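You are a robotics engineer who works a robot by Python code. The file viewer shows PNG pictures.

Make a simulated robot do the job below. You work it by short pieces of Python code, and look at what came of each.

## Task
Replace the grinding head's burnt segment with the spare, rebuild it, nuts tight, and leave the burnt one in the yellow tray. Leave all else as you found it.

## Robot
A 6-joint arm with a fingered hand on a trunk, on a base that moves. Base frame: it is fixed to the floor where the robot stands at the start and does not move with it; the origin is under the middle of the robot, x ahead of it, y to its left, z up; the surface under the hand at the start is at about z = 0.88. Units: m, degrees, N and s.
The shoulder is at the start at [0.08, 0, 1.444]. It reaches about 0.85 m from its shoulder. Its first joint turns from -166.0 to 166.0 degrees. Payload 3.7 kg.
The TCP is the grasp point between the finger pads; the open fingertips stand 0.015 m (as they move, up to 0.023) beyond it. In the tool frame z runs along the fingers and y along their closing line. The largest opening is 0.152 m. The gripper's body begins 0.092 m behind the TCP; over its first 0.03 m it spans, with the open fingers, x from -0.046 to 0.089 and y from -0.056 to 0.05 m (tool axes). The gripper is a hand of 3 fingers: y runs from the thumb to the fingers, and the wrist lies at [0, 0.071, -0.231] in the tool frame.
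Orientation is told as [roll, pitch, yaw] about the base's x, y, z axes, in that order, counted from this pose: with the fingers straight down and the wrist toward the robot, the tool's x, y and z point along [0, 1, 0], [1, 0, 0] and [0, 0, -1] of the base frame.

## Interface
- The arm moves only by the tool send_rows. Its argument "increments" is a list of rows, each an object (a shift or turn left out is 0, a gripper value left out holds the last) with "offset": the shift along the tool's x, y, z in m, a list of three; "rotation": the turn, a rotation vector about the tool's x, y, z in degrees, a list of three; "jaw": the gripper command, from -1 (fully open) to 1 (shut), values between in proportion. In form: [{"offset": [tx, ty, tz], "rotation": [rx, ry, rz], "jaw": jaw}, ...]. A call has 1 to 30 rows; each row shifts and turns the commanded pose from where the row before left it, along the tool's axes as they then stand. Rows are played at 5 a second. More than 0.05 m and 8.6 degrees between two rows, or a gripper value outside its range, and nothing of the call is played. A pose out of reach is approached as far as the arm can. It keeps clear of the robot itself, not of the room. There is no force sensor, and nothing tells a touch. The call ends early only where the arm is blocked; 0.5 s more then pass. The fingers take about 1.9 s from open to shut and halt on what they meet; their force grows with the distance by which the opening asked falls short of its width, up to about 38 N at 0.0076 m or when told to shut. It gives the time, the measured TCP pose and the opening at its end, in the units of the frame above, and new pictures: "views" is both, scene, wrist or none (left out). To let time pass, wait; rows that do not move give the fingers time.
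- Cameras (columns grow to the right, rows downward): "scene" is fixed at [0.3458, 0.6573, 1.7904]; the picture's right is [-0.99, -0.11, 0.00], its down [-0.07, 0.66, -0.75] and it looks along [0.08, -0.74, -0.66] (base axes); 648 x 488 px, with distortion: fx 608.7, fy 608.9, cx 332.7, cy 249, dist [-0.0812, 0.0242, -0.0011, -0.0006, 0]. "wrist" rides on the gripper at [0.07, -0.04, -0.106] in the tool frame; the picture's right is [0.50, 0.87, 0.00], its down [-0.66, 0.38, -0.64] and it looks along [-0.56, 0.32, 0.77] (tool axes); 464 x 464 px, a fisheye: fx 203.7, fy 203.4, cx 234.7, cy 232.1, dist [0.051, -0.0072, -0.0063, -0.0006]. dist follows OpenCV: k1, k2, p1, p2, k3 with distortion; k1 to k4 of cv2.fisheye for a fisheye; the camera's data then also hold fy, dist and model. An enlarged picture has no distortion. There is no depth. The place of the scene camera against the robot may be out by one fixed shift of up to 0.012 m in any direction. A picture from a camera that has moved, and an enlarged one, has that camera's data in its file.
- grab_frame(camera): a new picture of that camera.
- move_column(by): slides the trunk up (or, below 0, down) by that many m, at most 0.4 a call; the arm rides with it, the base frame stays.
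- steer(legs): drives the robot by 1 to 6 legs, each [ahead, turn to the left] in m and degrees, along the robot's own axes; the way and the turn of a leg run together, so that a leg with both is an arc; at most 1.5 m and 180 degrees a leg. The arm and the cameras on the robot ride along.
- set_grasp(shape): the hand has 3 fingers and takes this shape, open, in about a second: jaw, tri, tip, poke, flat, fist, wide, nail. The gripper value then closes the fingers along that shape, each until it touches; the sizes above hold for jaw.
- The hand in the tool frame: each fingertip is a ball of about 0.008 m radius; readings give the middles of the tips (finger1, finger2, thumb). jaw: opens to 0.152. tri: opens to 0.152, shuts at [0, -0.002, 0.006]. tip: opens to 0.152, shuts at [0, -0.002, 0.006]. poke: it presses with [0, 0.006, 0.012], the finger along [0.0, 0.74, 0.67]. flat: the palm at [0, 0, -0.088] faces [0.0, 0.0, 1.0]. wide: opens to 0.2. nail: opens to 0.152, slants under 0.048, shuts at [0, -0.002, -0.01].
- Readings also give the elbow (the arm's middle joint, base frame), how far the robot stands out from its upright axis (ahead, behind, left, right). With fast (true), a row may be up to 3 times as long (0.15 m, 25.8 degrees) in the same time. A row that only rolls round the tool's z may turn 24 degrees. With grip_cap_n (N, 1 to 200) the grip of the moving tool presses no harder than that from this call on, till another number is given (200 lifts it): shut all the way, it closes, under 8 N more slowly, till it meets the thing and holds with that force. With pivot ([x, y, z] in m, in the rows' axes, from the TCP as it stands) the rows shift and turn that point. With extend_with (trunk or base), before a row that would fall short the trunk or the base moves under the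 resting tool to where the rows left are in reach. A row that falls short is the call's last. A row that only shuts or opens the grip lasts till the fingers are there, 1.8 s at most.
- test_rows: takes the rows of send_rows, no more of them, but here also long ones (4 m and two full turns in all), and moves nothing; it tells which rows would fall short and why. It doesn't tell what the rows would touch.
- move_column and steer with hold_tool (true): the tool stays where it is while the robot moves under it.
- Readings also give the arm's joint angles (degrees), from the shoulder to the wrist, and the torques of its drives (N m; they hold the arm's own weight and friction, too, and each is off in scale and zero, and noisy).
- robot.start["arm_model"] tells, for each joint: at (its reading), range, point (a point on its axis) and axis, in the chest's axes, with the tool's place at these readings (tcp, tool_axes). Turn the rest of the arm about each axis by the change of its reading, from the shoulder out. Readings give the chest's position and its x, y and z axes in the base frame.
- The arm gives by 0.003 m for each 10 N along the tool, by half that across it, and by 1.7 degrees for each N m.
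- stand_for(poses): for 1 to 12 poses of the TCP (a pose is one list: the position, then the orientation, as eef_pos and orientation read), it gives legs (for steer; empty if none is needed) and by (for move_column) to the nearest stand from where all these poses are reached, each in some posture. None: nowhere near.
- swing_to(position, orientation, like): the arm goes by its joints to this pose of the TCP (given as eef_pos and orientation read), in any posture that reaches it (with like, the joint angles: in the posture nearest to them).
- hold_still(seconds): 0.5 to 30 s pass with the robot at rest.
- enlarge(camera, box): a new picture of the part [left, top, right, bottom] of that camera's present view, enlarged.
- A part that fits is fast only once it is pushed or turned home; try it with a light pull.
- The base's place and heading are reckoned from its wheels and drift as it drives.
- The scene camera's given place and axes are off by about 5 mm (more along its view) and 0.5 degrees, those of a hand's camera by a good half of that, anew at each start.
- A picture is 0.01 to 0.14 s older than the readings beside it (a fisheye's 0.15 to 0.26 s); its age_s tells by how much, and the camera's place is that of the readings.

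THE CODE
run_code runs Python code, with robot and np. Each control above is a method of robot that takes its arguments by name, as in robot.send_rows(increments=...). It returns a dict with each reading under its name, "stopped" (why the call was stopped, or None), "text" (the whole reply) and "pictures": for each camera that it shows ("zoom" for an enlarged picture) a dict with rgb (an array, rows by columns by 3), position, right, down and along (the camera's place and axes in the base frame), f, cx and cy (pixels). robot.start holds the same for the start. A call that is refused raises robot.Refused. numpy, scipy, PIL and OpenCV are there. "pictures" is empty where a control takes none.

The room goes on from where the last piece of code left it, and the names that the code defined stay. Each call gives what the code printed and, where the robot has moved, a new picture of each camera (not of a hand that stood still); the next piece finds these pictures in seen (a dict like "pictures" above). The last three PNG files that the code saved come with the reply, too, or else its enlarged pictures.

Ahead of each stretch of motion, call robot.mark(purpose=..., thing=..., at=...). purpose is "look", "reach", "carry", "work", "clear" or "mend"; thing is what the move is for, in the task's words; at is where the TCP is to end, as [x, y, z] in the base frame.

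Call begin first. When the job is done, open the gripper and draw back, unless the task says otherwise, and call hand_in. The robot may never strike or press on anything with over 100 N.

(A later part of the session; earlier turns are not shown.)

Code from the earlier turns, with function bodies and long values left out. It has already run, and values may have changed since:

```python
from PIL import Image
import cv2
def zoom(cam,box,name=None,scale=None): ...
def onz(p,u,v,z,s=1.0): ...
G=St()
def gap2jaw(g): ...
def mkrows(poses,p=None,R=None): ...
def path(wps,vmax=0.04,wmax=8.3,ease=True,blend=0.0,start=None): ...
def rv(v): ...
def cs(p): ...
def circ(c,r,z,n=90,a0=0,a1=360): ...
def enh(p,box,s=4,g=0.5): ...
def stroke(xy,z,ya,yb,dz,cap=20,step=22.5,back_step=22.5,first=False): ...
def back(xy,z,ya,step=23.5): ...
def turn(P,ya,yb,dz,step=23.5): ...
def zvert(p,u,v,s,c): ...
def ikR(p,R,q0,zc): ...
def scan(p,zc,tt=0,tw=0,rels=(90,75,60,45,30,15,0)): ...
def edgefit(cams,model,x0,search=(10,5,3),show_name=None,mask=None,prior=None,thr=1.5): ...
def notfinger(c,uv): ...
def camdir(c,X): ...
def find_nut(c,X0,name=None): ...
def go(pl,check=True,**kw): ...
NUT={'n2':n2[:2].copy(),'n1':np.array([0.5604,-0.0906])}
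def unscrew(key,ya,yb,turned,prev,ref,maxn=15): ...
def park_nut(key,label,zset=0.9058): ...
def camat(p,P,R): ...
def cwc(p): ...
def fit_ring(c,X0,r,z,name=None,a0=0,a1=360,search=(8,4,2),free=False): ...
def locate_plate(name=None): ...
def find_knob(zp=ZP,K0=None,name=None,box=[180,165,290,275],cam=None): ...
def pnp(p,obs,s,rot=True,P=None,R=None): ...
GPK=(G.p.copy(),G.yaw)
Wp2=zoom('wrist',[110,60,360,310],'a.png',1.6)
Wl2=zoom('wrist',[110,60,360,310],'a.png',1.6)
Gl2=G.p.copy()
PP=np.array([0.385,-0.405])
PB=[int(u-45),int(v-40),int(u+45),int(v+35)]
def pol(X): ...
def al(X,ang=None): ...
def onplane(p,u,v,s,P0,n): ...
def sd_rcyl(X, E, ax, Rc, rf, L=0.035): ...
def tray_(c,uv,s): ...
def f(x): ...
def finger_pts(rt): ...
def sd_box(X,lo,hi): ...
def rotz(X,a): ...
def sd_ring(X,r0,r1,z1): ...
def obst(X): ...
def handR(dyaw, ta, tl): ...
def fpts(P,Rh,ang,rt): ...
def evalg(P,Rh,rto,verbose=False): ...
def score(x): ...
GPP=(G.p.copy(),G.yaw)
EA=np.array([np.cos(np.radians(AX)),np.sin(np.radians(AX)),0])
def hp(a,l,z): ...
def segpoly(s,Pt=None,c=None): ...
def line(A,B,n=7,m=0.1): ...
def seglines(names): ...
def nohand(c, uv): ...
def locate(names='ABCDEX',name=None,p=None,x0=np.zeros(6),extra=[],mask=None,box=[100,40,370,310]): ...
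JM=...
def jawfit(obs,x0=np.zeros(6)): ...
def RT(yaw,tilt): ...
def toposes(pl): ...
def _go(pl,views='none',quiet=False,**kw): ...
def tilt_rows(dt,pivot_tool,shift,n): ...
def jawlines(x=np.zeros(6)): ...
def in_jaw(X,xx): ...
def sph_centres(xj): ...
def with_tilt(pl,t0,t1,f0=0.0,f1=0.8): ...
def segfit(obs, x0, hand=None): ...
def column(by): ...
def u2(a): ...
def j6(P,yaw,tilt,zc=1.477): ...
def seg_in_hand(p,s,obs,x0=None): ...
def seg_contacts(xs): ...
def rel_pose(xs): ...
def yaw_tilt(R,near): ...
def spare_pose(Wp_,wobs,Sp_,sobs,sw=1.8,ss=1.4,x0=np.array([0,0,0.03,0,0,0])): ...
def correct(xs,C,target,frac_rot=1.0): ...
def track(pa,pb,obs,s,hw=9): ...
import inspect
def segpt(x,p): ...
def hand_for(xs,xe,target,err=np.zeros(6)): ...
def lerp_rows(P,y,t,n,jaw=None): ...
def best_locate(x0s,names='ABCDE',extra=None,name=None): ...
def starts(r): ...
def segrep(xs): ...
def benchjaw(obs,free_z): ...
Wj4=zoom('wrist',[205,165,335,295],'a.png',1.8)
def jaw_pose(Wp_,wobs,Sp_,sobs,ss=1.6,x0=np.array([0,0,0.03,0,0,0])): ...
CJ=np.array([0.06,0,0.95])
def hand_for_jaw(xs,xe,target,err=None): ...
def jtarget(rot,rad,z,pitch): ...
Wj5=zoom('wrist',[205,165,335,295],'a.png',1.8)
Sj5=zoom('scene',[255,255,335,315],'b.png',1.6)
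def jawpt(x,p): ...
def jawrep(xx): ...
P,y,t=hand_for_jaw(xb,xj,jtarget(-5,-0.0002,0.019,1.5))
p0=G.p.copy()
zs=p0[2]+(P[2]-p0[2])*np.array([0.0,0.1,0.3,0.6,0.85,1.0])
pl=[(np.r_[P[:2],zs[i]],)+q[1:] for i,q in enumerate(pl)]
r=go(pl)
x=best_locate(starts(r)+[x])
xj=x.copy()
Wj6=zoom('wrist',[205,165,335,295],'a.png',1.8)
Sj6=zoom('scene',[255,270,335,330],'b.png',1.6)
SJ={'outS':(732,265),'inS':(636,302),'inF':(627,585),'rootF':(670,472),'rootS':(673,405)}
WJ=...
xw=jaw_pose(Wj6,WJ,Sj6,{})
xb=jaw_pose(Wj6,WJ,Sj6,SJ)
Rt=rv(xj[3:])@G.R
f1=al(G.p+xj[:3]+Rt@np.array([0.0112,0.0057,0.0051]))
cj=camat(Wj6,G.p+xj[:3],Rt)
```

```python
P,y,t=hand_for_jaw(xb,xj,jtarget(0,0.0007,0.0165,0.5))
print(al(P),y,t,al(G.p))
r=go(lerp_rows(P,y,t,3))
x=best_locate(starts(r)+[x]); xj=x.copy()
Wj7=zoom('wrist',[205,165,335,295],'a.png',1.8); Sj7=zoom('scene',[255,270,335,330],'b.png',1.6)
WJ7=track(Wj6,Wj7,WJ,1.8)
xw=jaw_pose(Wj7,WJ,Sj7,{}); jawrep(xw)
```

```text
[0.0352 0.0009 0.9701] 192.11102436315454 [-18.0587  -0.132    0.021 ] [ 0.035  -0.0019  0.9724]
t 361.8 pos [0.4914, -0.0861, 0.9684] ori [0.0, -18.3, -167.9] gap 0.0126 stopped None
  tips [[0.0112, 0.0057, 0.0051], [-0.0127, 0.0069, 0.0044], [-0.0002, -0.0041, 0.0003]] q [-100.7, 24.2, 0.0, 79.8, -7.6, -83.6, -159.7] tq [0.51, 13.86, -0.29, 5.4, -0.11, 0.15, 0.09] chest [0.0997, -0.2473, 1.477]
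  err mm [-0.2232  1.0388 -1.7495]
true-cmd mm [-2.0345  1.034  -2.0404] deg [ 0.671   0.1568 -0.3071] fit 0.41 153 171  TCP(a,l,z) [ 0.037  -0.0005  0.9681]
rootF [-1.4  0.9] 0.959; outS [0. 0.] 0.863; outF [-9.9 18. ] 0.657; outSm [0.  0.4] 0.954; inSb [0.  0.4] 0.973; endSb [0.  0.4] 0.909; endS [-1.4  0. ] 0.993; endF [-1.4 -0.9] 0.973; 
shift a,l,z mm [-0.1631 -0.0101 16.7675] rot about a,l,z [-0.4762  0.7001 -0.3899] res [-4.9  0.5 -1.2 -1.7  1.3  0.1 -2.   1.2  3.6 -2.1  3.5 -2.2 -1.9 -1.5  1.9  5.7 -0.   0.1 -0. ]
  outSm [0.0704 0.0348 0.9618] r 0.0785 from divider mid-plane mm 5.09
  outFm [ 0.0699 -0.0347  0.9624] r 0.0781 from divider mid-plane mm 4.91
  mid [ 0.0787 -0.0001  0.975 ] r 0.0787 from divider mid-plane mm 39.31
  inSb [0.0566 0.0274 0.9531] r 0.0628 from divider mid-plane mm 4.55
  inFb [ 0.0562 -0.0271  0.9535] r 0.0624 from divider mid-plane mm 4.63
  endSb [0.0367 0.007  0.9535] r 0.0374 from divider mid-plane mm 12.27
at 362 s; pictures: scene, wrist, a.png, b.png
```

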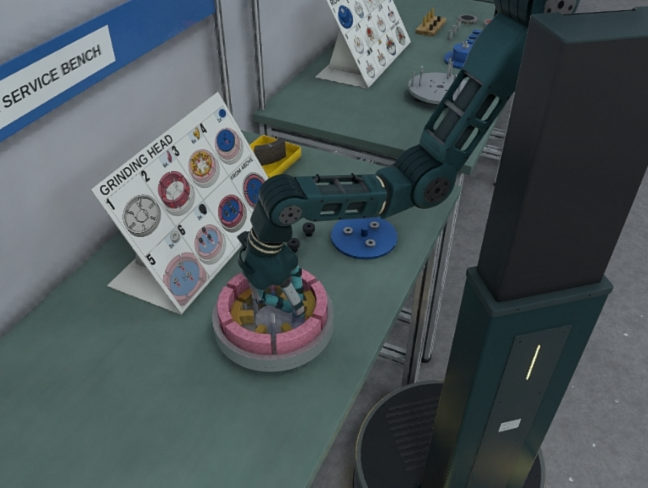

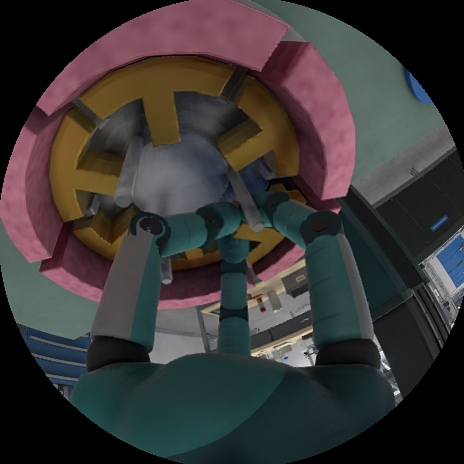

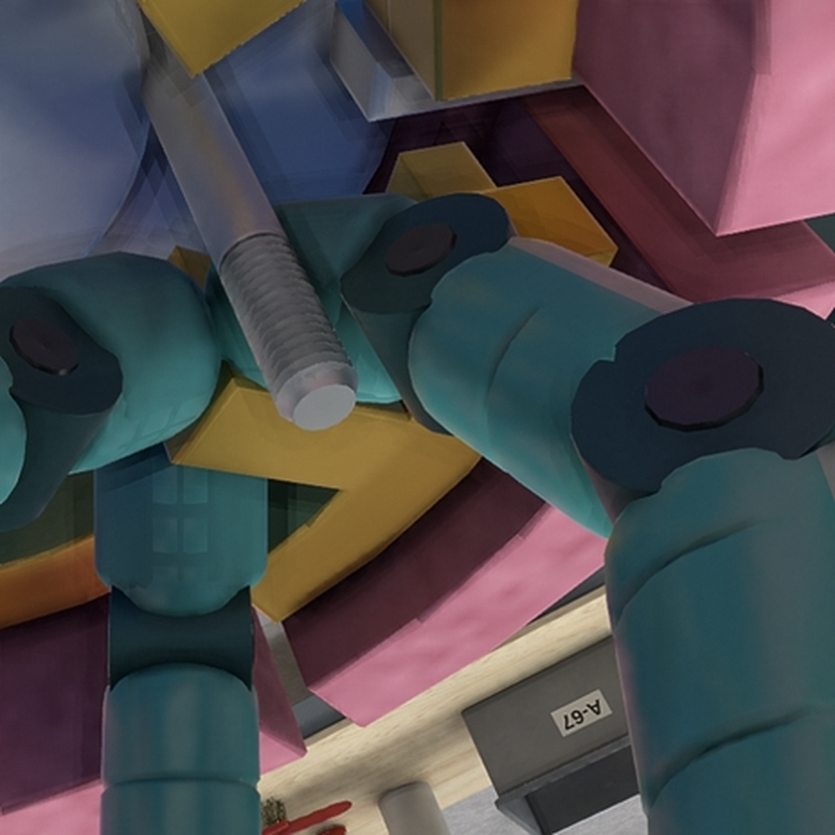

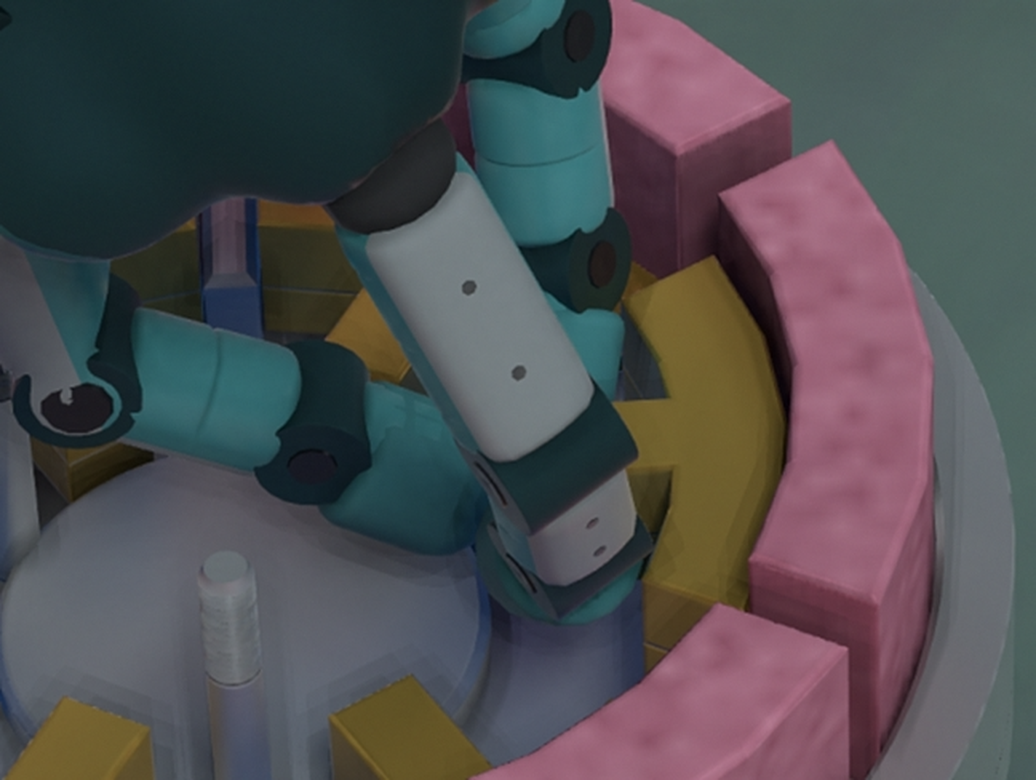

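```python
P=G.p+0.0004*EA+[0,0,-0.008]
r=go(path([(P,None,None)],vmax=0.003,ease=False))
Wj8=zoom('wrist',[205,165,335,295],'a.png',1.8)
WJ8=track(Wj7,Wj8,{k:WJ[k] for k in ('rootF','inSb','outSm','endF')},1.8)
x=best_locate(starts(r)+[x]); xj=x.copy()
Sj8=zoom('scene',[255,270,335,330],'b.png',1.6)
xw=jaw_pose(Wj8,WJ,Sj8,{})
```

```text
t 362.9 pos [0.4901, -0.0869, 0.9606] ori [0.0, -18.3, -167.9] gap 0.0121 stopped None
  tips [[0.0112, 0.0057, 0.0051], [-0.0127, 0.0069, 0.0044], [-0.0001, -0.004, 0.0017]] q [-100.7, 23.9, 0.0, 78.7, -7.7, -82.2, -159.5] tq [0.16, 13.81, -0.35, 5.06, 0.01, 0.31, -0.02] chest [0.0998, -0.2474, 1.477]
  err mm [-1.133   0.3268 -1.5495]
rootF [-0.4  1.4] 0.834; inSb [-4.  17.6] 0.73; outSm [1.8 1.8] 0.955; endF [-0.9 -1.8] 0.974; 
true-cmd mm [-2.5849  1.0887 -0.1928] deg [ 0.4929  0.1636 -0.0769] fit 0.41 148 167  TCP(a,l,z) [ 0.0379 -0.0007  0.962 ]
shift a,l,z mm [ 0.7606 -0.0886 10.6347] rot about a,l,z [-0.3054  0.655  -0.1586] res [-4.9  0.5 -1.2 -1.7  1.3  0.1 -2.   1.2  3.6 -2.1  3.5 -2.2 -1.9 -1.5  1.9  5.7 -0.   0.1 -0. ]
at 363 s; pictures: scene, wrist, a.png, b.png
```

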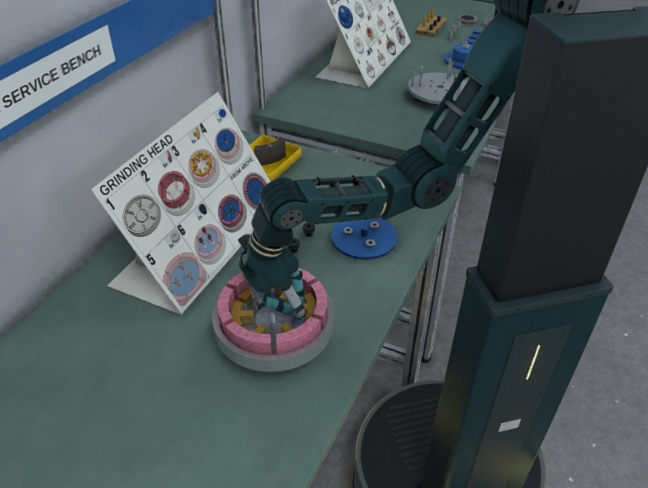

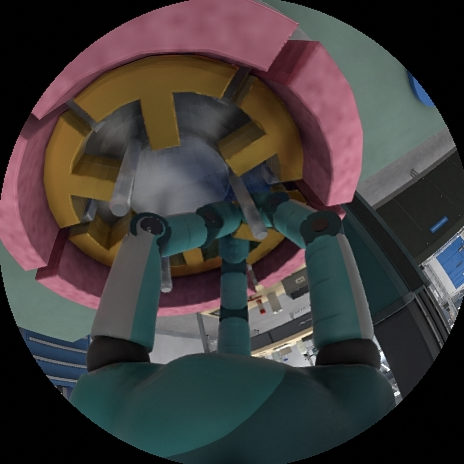

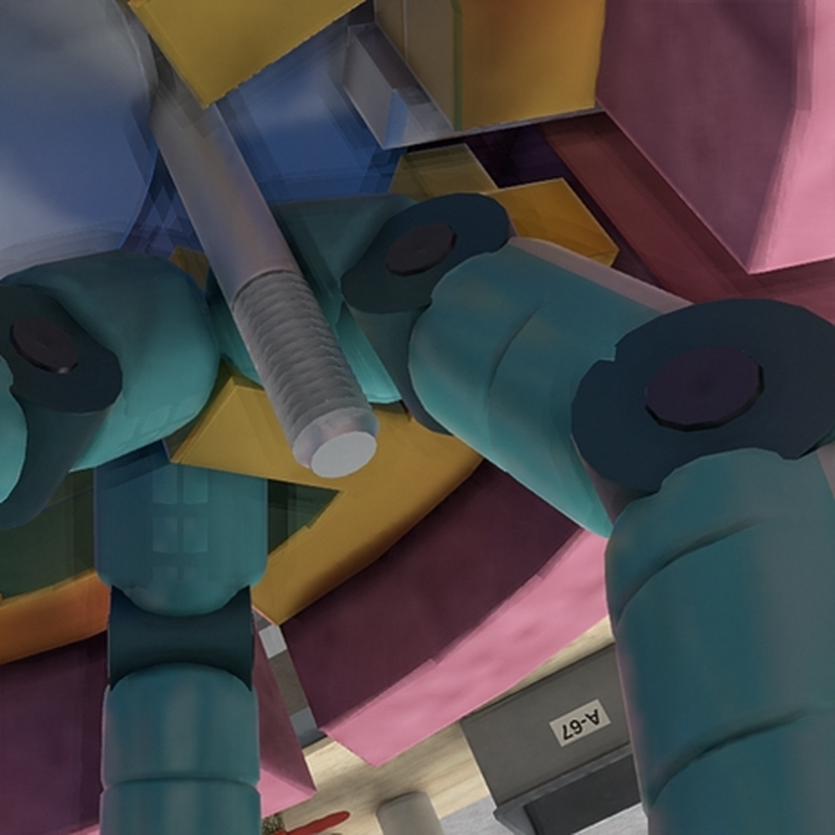

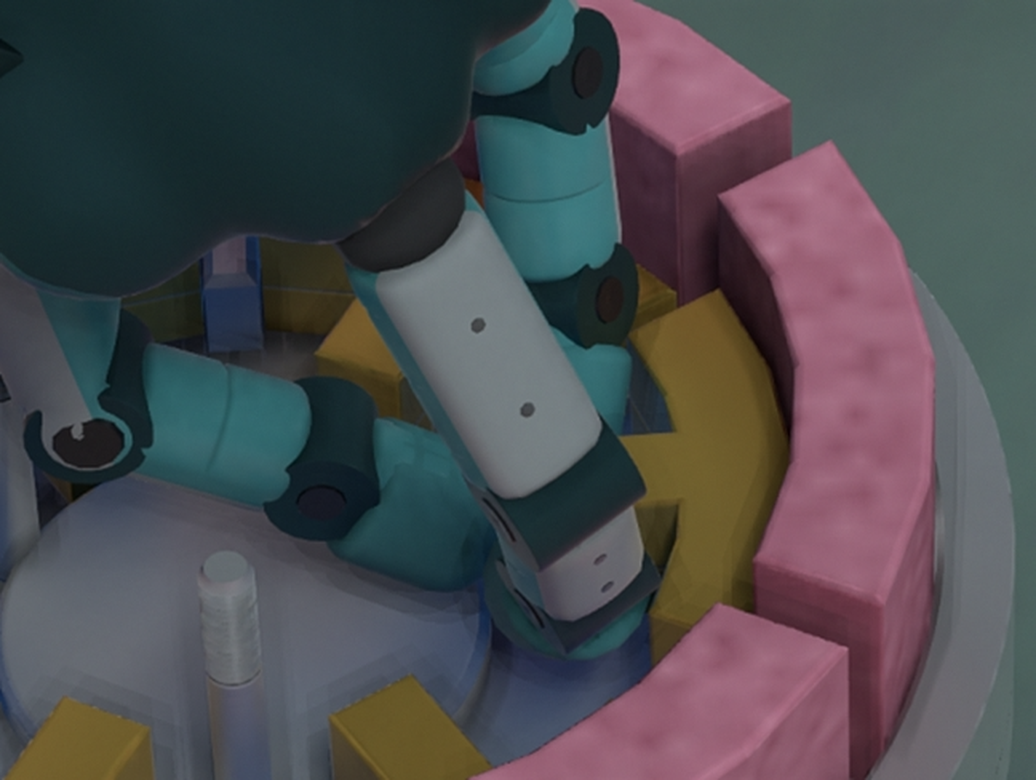

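```python
P=G.p-0.0004*EA+[0,0,-0.0105]
r=go(path([(P,None,None)],vmax=0.003,ease=False))
Wj9=zoom('wrist',[205,165,335,295],'a.png',1.8)
WJ9=track(Wj8,Wj9,{k:WJ[k] for k in ('rootF','inSb','outSm','endF')},1.8)
x=best_locate(starts(r)+[x]); xj=x.copy()
Sj9=zoom('scene',[255,270,335,330],'b.png',1.6)
xw=jaw_pose(Wj9,WJ,Sj9,{})
```

```text
t 364.2 pos [0.4902, -0.0865, 0.9513] ori [0.0, -18.3, -168.0] gap 0.0117 stopped None
  tips [[0.0112, 0.0057, 0.0051], [-0.0127, 0.0069, 0.0044], [0.0004, -0.0051, 0.0018]] q [-100.6, 23.8, 0.0, 76.8, -7.7, -80.1, -159.3] tq [0.26, 11.9, -0.22, 4.49, -0.21, 0.1, 0.02] chest [0.1006, -0.2465, 1.4774]
  err mm [-1.4232  0.6388 -0.3495]
rootF [  6.3 -14.4] 0.486; inSb [-18.  18.] 0.505; outSm [ 18.  -13.5] 0.272; endF [0.4 0.9] 0.965; 
true-cmd mm [-2.9575  0.8872 -0.4798] deg [ 0.5889  0.0918 -0.1528] fit 0.5 132 157  TCP(a,l,z) [ 0.0379 -0.0006  0.9512]
shift a,l,z mm [ 0.7671 -0.0062 -0.1893] rot about a,l,z [-0.3828  0.7458 -0.2351] res [-4.9  0.5 -1.2 -1.7  1.3  0.1 -2.   1.2  3.6 -2.1  3.5 -2.2 -1.9 -1.5  1.9  5.7 -0.   0.1 -0. ]
at 364 s; pictures: scene, wrist, a.png, b.png
```

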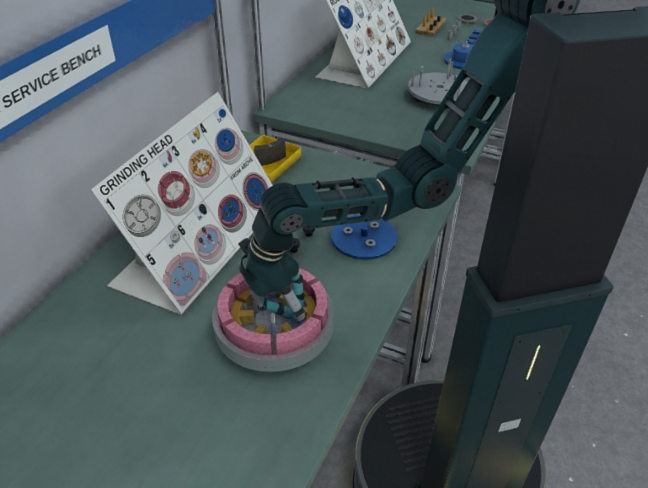

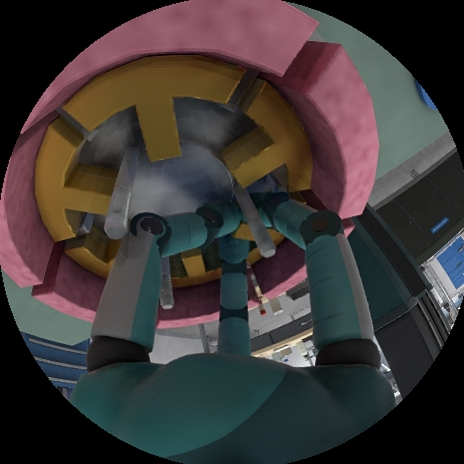

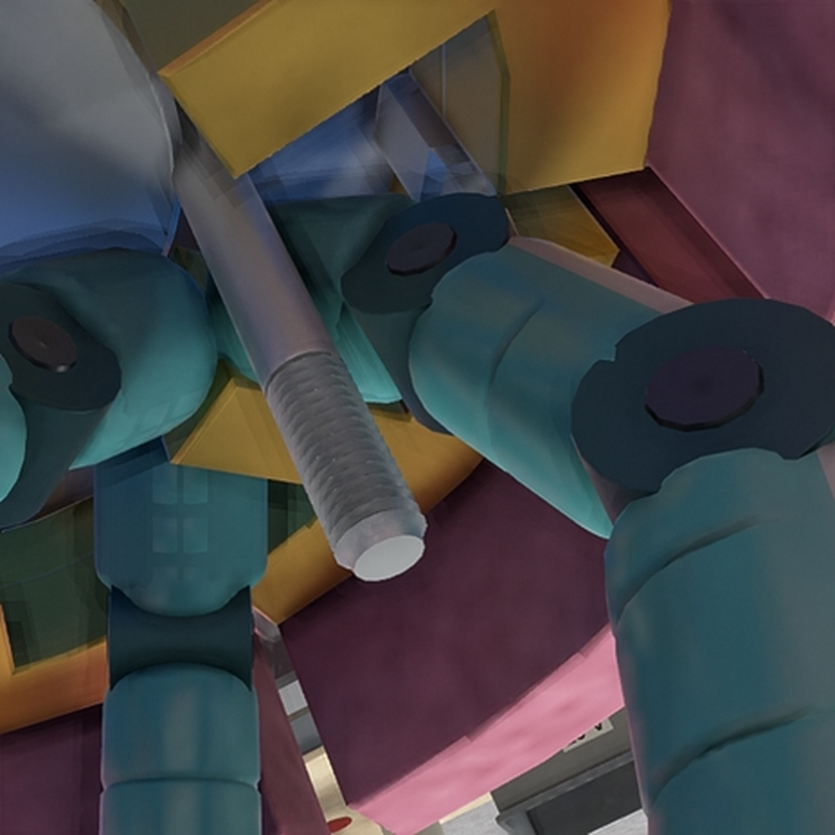

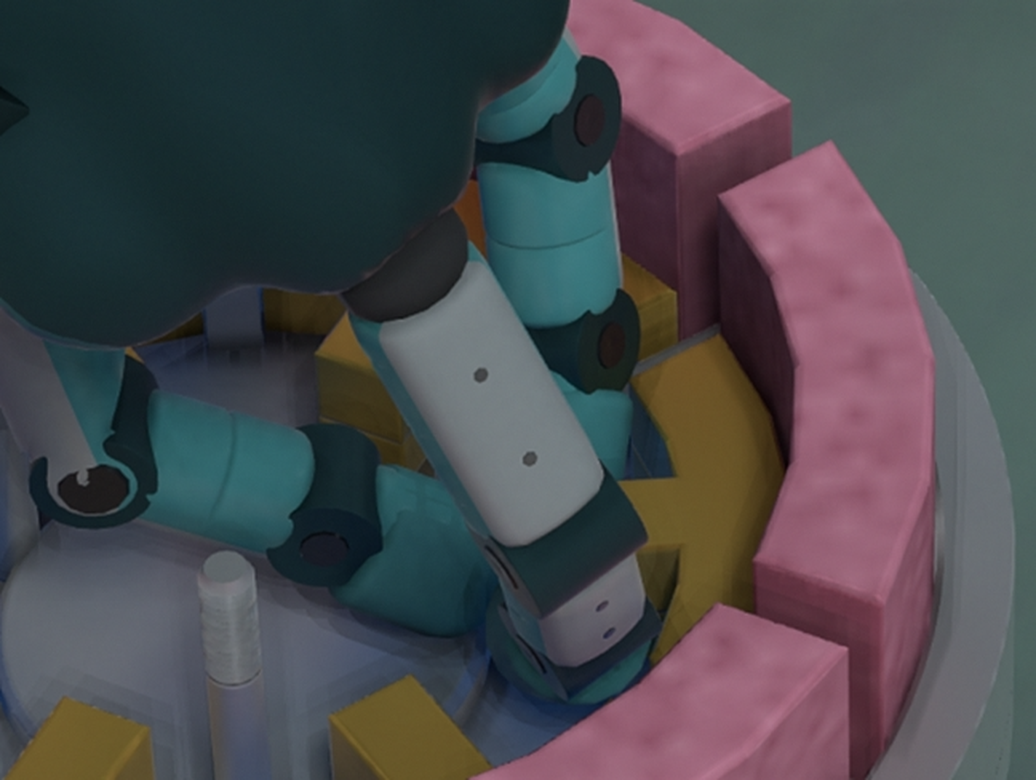

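```python
print(GPK,GPP,PP)
J16=gap2jaw(0.0165); J28=gap2jaw(0.028)
p0=G.p.copy(); t0=G.tilt.copy(); y0=G.yaw
robot.mark(purpose='clear',thing='yellow jaw',at=[float(p0[0]),float(p0[1]),1.02])
up=[(p0+[0,0,0.0008],y0,J16,t0),(p0+[0,0,0.002]-0.0003*EA,y0,J16,t0),(p0+[0,0,0.008]-0.0008*EA,y0,J16,t0),(p0+[0,0,0.020]-0.001*EA,y0,J16,t0),(p0+[0,0,0.042]-0.001*EA,y0,J16,t0),(p0+[0,0,0.064]-0.001*EA,y0,J16,t0)]
PH=np.array([PP[0],PP[1],0.937])
pl=path([(up[-1][0]+np.array([-0.012,-0.03,0.012]),y0-6,J16),(np.array([0.425,-0.24,1.02]),160,J28),(PH+[0.004,0.02,0.02],130,J28),(PH,128,J28)],start=(up[-1][0],y0,J16),blend=0.8,wmax=7.5)
pl=with_tilt(pl,t0,[0,0,0])
print(np.array([np.r_[q[0],q[1],q[3][0]] for q in up+pl]))
print(robot.test_rows(increments=mkrows(toposes(up+pl)))['text'])
```

```text
(array([ 0.524 , -0.0797,  0.9835]), 114.0) (array([ 0.385 , -0.405 ,  0.9045]), 128.0) [ 0.385 -0.405]
[[  0.4916  -0.0871   0.9524 192.111  -18.0587]
 [  0.4919  -0.0871   0.9536 192.111  -18.0587]
 [  0.4924  -0.087    0.9596 192.111  -18.0587]
 [  0.4926  -0.0869   0.9716 192.111  -18.0587]
 [  0.4926  -0.0869   0.9936 192.111  -18.0587]
 [  0.4926  -0.0869   1.0156 192.111  -18.0587]
 [  0.4859  -0.1036   1.0222 188.7663 -16.0065]
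 [  0.4713  -0.1373   1.0259 181.7698 -13.9544]
 [  0.4561  -0.1712   1.0243 174.5917 -11.9023]
 [  0.4408  -0.2051   1.0222 167.399   -9.8502]
 [  0.4269  -0.2391   1.0173 160.227   -7.7981]
 [  0.4167  -0.2733   1.0055 153.1057  -5.7459]
 [  0.4082  -0.3076   0.9906 146.0079  -3.6938]
 [  0.3997  -0.3419   0.9757 138.9102  -1.6417]
 [  0.3916  -0.3753   0.9593 132.357    0.    ]
 [  0.3866  -0.3969   0.9451 128.8058   0.    ]
 [  0.385   -0.405    0.937  128.       0.    ]]
every row is in reach
fingertips at the last pose, as now bent (base frame): [[0.373, -0.407, 0.931], [0.391, -0.391, 0.931], [0.389, -0.409, 0.934]]
at 364 s; pictures: scene, wrist
```

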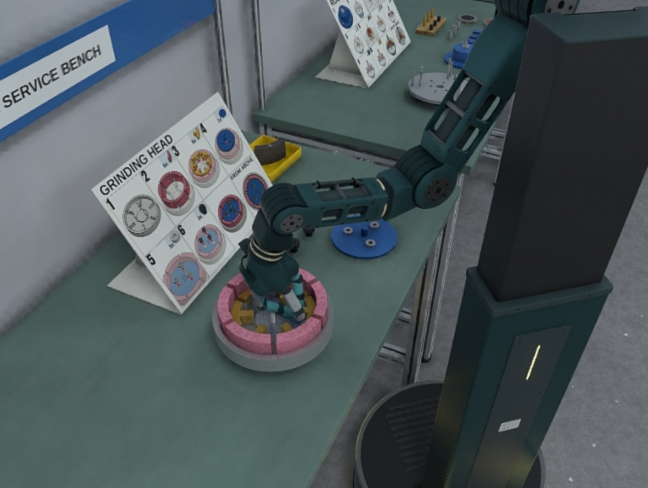

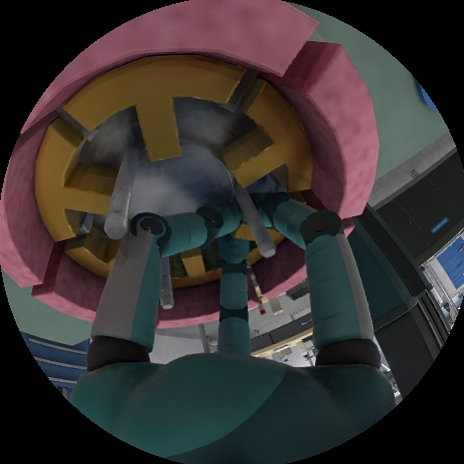

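```python
r=go(up[:4])
Wk=zoom('wrist',[205,135,335,265],'a.png',1.5); Sk=zoom('scene',[255,270,335,330],'b.png',1.3)
```

```text
t 365.9 pos [0.4913, -0.0875, 0.9708] ori [0.0, -18.3, -168.1] gap 0.0159 stopped None
  tips [[0.012, 0.0074, 0.0044], [-0.013, 0.0081, 0.0052], [0.0008, -0.0068, 0.002]] q [-100.5, 24.4, 0.0, 79.7, -7.5, -83.8, -159.9] tq [0.14, 13.15, 0.12, 4.3, -0.27, 0.34, 0.02] chest [0.1004, -0.2468, 1.4773]
  err mm [-1.2988 -0.581  -0.8495]
at 366 s; pictures: scene, wrist, a.png, b.png
```

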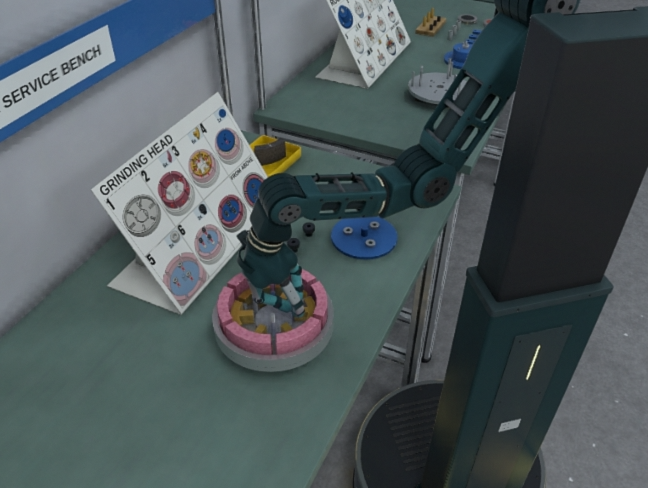

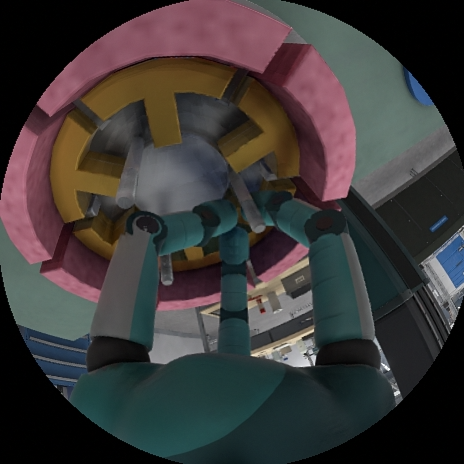

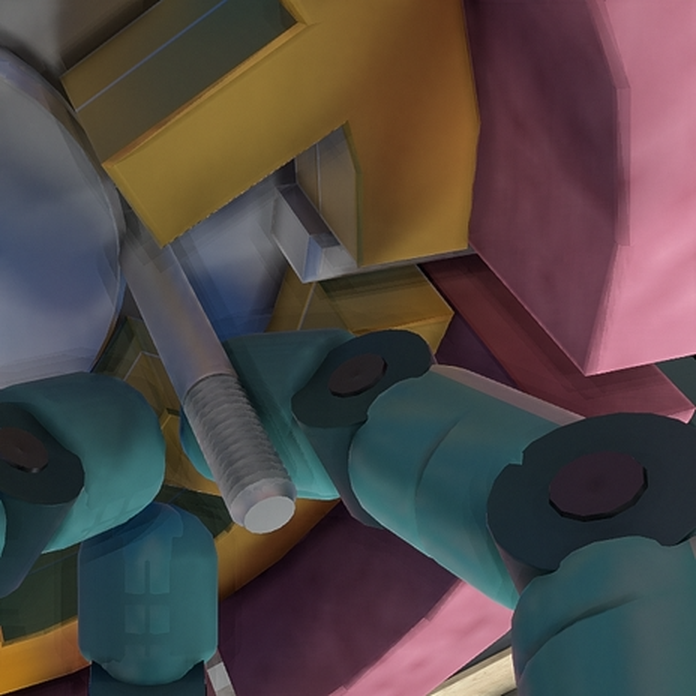

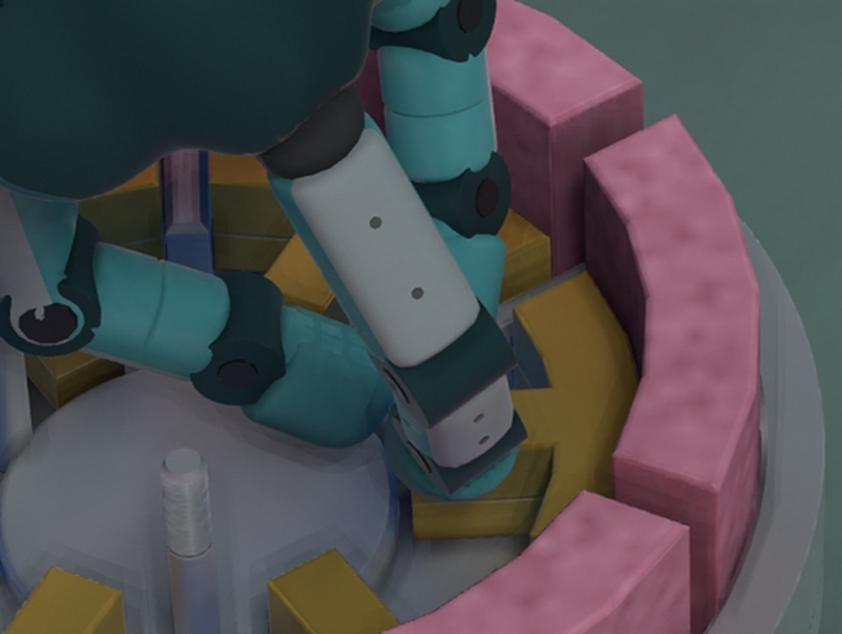

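```python
robot.mark(purpose='reach',thing='blue plate',at=[float(v) for v in PH])
r=go(up[4:]+pl)
Sh2=zoom('scene',[225,255,335,365],'a.png',1.7); Wq2=zoom('wrist',[150,110,330,290],'b.png',1.8); Sq2=zoom('scene',PB,'c.png',1.3)
```

```text
t 368.9 pos [0.3865, -0.4064, 0.9356] ori [0.0, -0.3, 128.0] gap 0.028 stopped None
  tips [[0.0193, 0.011, 0.0063], [-0.0192, 0.0116, 0.0063], [0.0003, -0.0221, 0.0067]] q [-59.7, -13.9, 0.0, 118.0, -27.3, -75.0, -135.9] tq [-0.77, 2.5, -0.17, 5.18, -0.55, 0.49, 0.07] chest [0.1007, -0.2469, 1.4773]
  err mm [ 1.5 -1.4 -1.4]
at 369 s; pictures: scene, wrist, a.png, b.png, c.png
```

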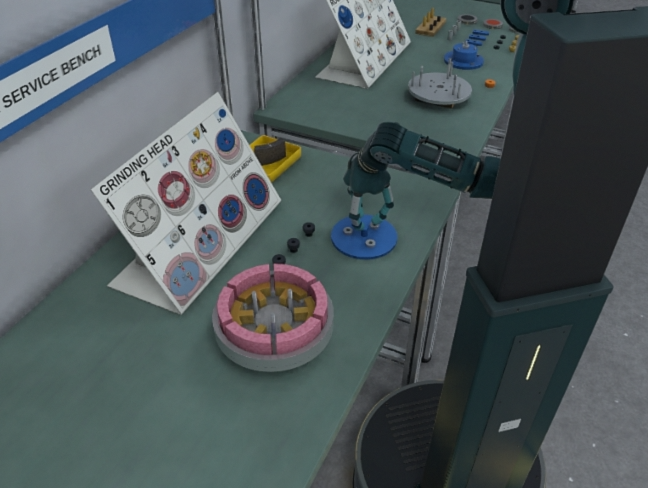

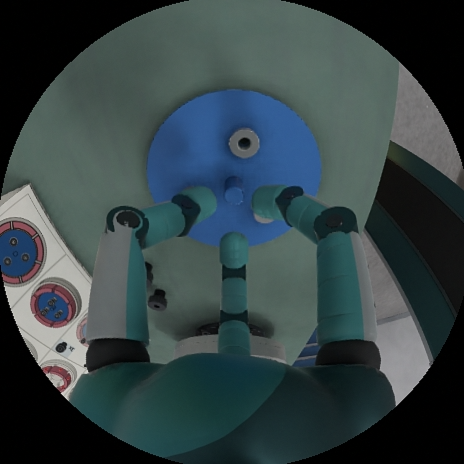

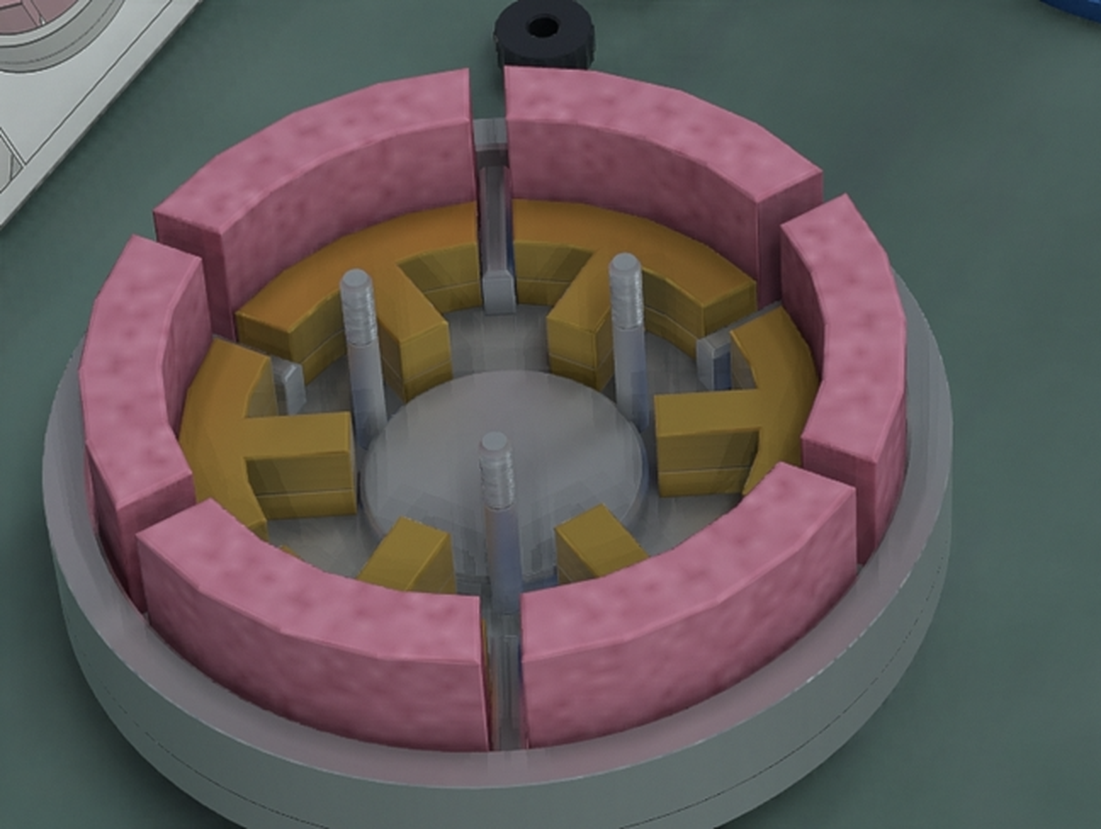

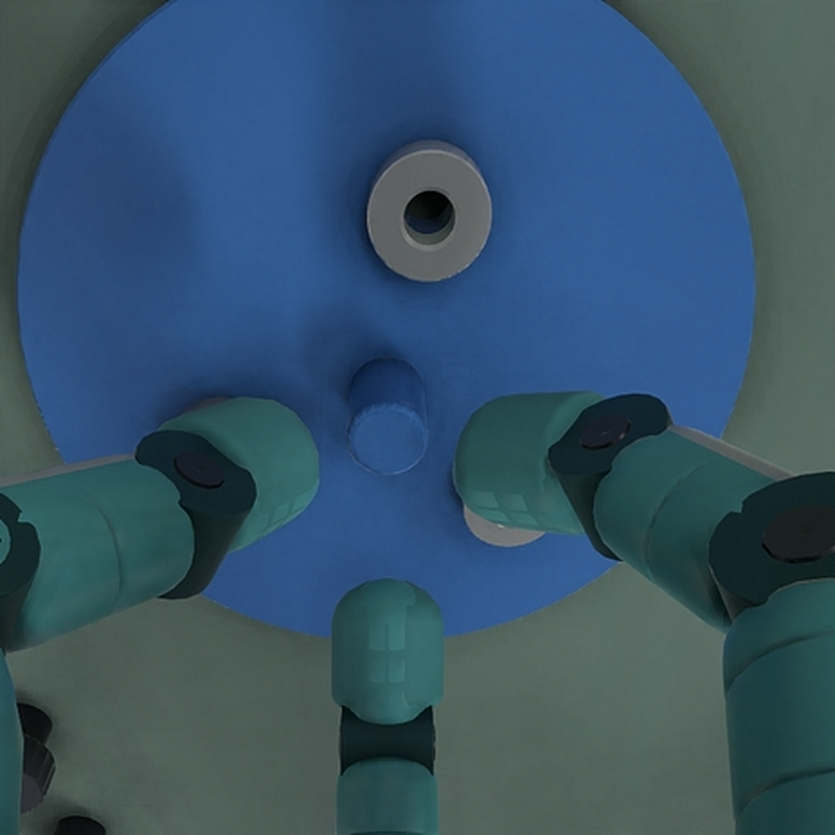

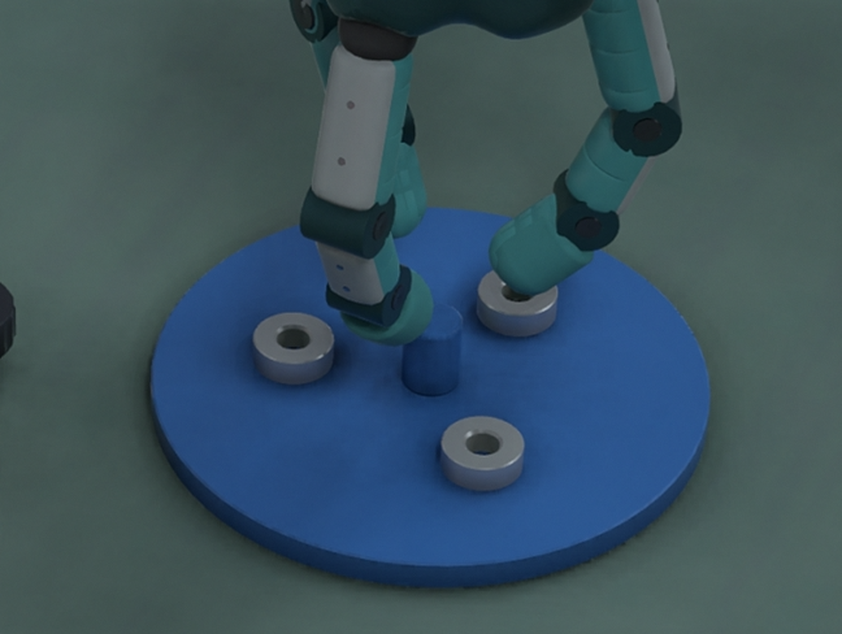

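```python
for n_ in ('Wp2','Wp3','Wl1','Wl2','Wl2b','Wq'):
    p=globals()[n_]; print(n_,p['rgb'].shape,round(p['f'],1),p['cx'],p['cy'],np.round(p['along'],3))
print(Gl2)
ims=[Image.fromarray(globals()[n_]['rgb']) for n_ in ('Wp3','Wl1','Wl2','Wl2b')]
o=Image.new('RGB',(928,928))
for i,im in enumerate(ims): o.paste(im.resize((464,464)),((i%2)*464,(i//2)*464))
o.save('a.png')
ims=[Image.fromarray(globals()[n_]['rgb']) for n_ in ('Sp2','Sl1','Sl2','Sq')]
o=Image.new('RGB',(1296,976))
for i,im in enumerate(ims): o.paste(im,((i%2)*648,(i//2)*488))
o.save('b.png')
```

```text
Wp2 (464, 464, 3) 249.3 231.0 335.4 [ 0.374  0.523 -0.766]
Wp3 (464, 464, 3) 542.9 198.6 343.0 [ 0.374  0.523 -0.766]
Wl1 (464, 464, 3) 249.3 231.0 335.4 [ 0.374  0.523 -0.766]
Wl2 (464, 464, 3) 249.3 231.0 335.4 [ 0.374  0.522 -0.766]
Wl2b (464, 464, 3) 542.9 198.6 343.0 [ 0.374  0.522 -0.766]
Wq (464, 464, 3) 249.3 231.0 335.4 [ 0.246  0.595 -0.765]
[ 0.524  -0.0797  1.0215]
at 369 s; pictures: a.png, b.png
```

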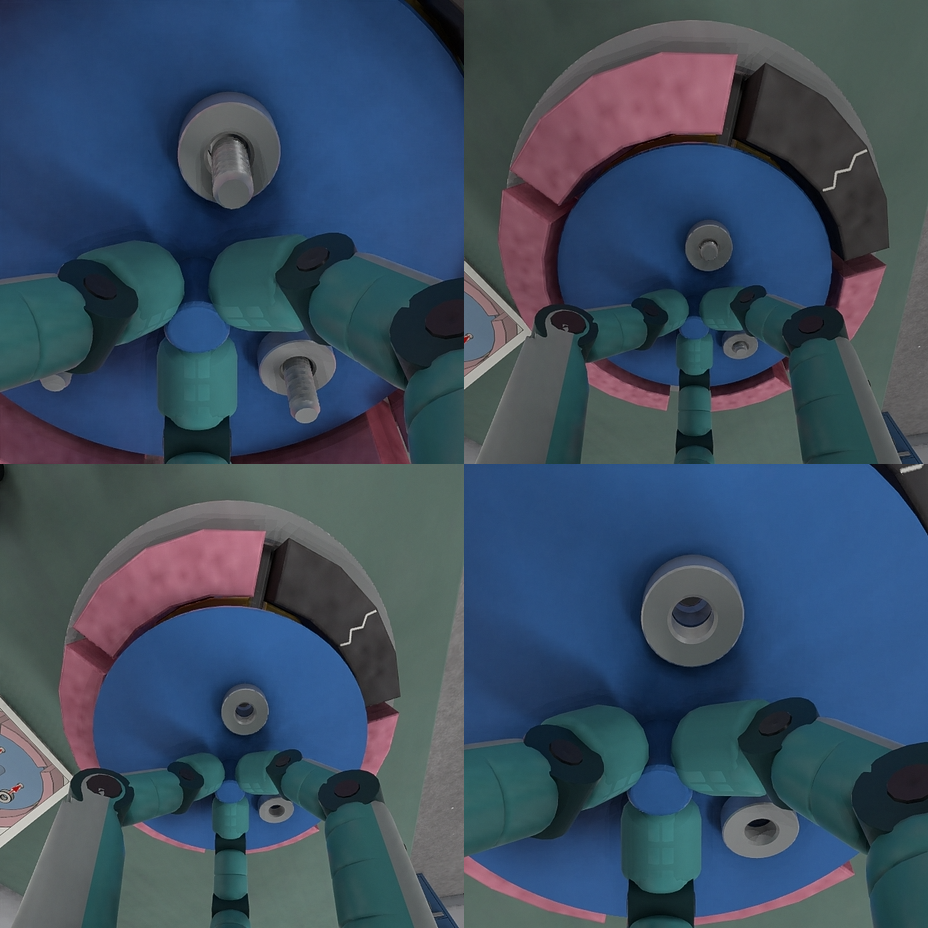

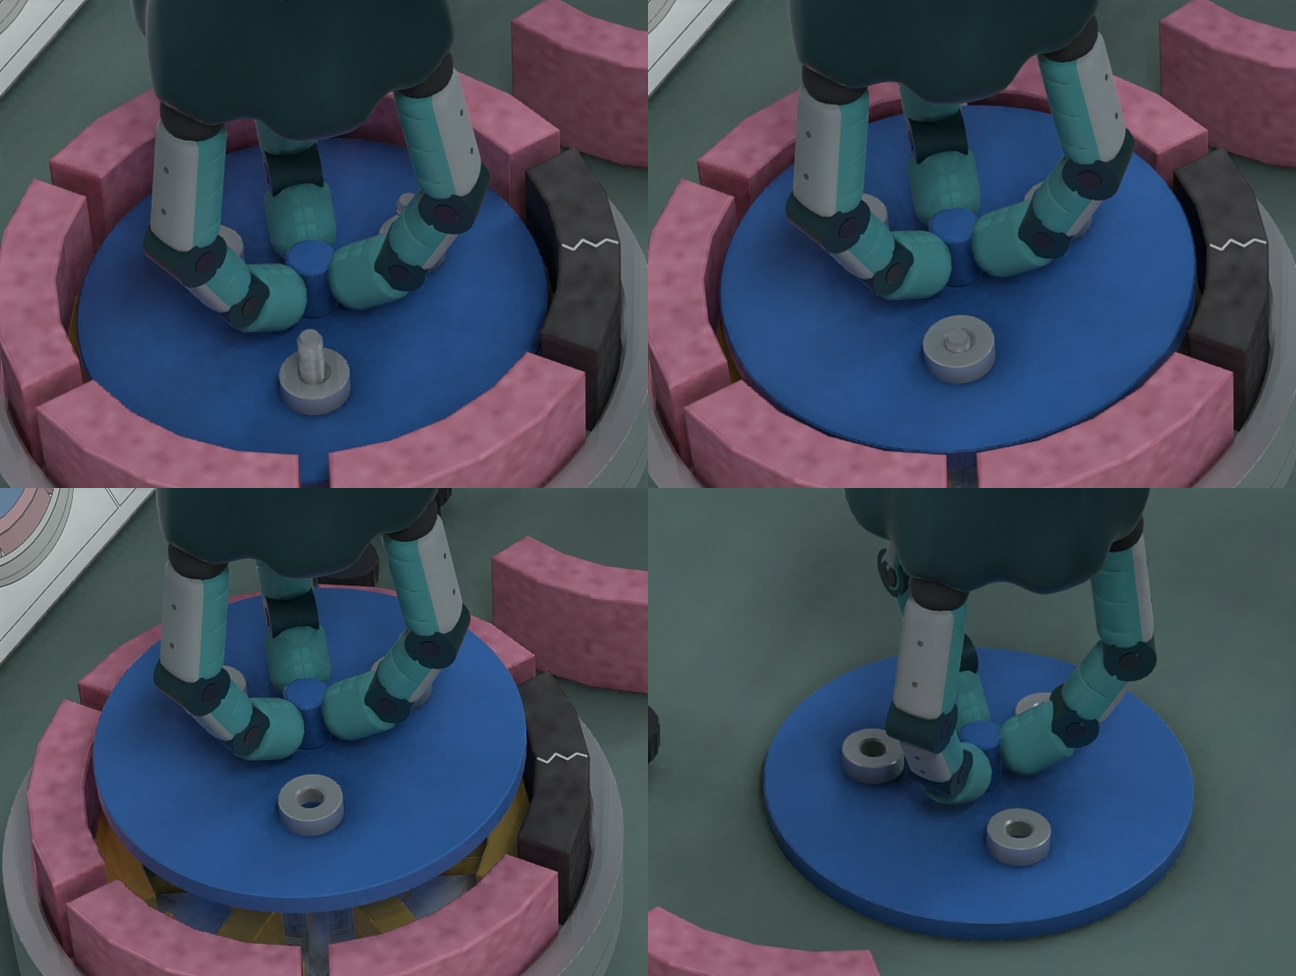

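```python
SA=np.radians([222.7,102.8,-17.6])
def plate_curves(which=(0,1)):
    L=[circ([0,0],0.0753,0,120),circ([0,0],0.0078,0.020,30)]
    for i in which: L.append(circ(0.038*np.array([np.cos(SA[i]),np.sin(SA[i])]),0.0110,0.0072,30))
    return L
def plate_fit(c,C,rot,which=(0,1),tiltprior=0.0003,name=None,mask=None):
    L=plate_curves(which)
    def m(x,ci):
        R=rv(np.r_[x[3:5],0])@rv(np.r_[0,0,np.radians(rot)+x[5]]); return [l@R.T+np.array(C)+x[:3] for l in L]
    f=edgefit(c,m,np.zeros(6),search=(9,5,2.5),show_name=name,mask=notfinger2 if mask is None else mask,prior=[0.01]*3+[tiltprior*1.0]*2+[0.05])
    x=f[0]; print('centre of top',(np.array(C)+x[:3]).round(4),'tilt deg',np.degrees(x[3:5]).round(2),'rot',round(rot+np.degrees(x[5]),2),'fit',f[1:]); return np.array(C)+x[:3],x[3:5],rot+np.degrees(x[5])
def notfinger2(c,uv):
    im=c['rgb'].astype(float); m=(im[...,1]>im[...,0]*1.35+4)&(im[...,1]>im[...,2]*0.80)&(im[...,2]>im[...,0]*1.3)
    m=cv2.dilate(cv2.morphologyEx(m.astype(np.uint8),cv2.MORPH_OPEN,np.ones((5,5),np.uint8)),np.ones((7,7),np.uint8))
    u=np.clip(uv[:,0].round().astype(int),0,m.shape[1]-1); v=np.clip(uv[:,1].round().astype(int),0,m.shape[0]-1)
    return m[v,u]==0
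Wq3=zoom('wrist',[135,70,335,270])
pf=plate_fit(cwc(Wq3),[0.385,-0.405,0.8933],14,name='a.png')
R114=RT(114,np.zeros(3))
pl2=plate_fit(camat(Wl2,Gl2,R114),[0.524,-0.0797,1.0215-0.016],0,tiltprior=0.05,name='b.png')
pl2b=plate_fit(camat(Wp2,GPK[0],R114),[0.524,-0.0797,0.9835-0.016],0,tiltprior=0.05,name='c.png')
```

```text
centre of top [ 0.3837 -0.4088  0.8885] tilt deg [-0.  0.] rot 12.96 fit (0.29687146426673783, 145, 164)
centre of top [ 0.5239 -0.0808  1.0058] tilt deg [-0.65  1.13] rot -0.27 fit (0.2399698987449836, 142, 151)
centre of top [ 0.5242 -0.08    0.9678] tilt deg [-0.39  0.29] rot -0.12 fit (0.20905139658035818, 149, 159)
at 369 s; pictures: a.png, b.png, c.png
```

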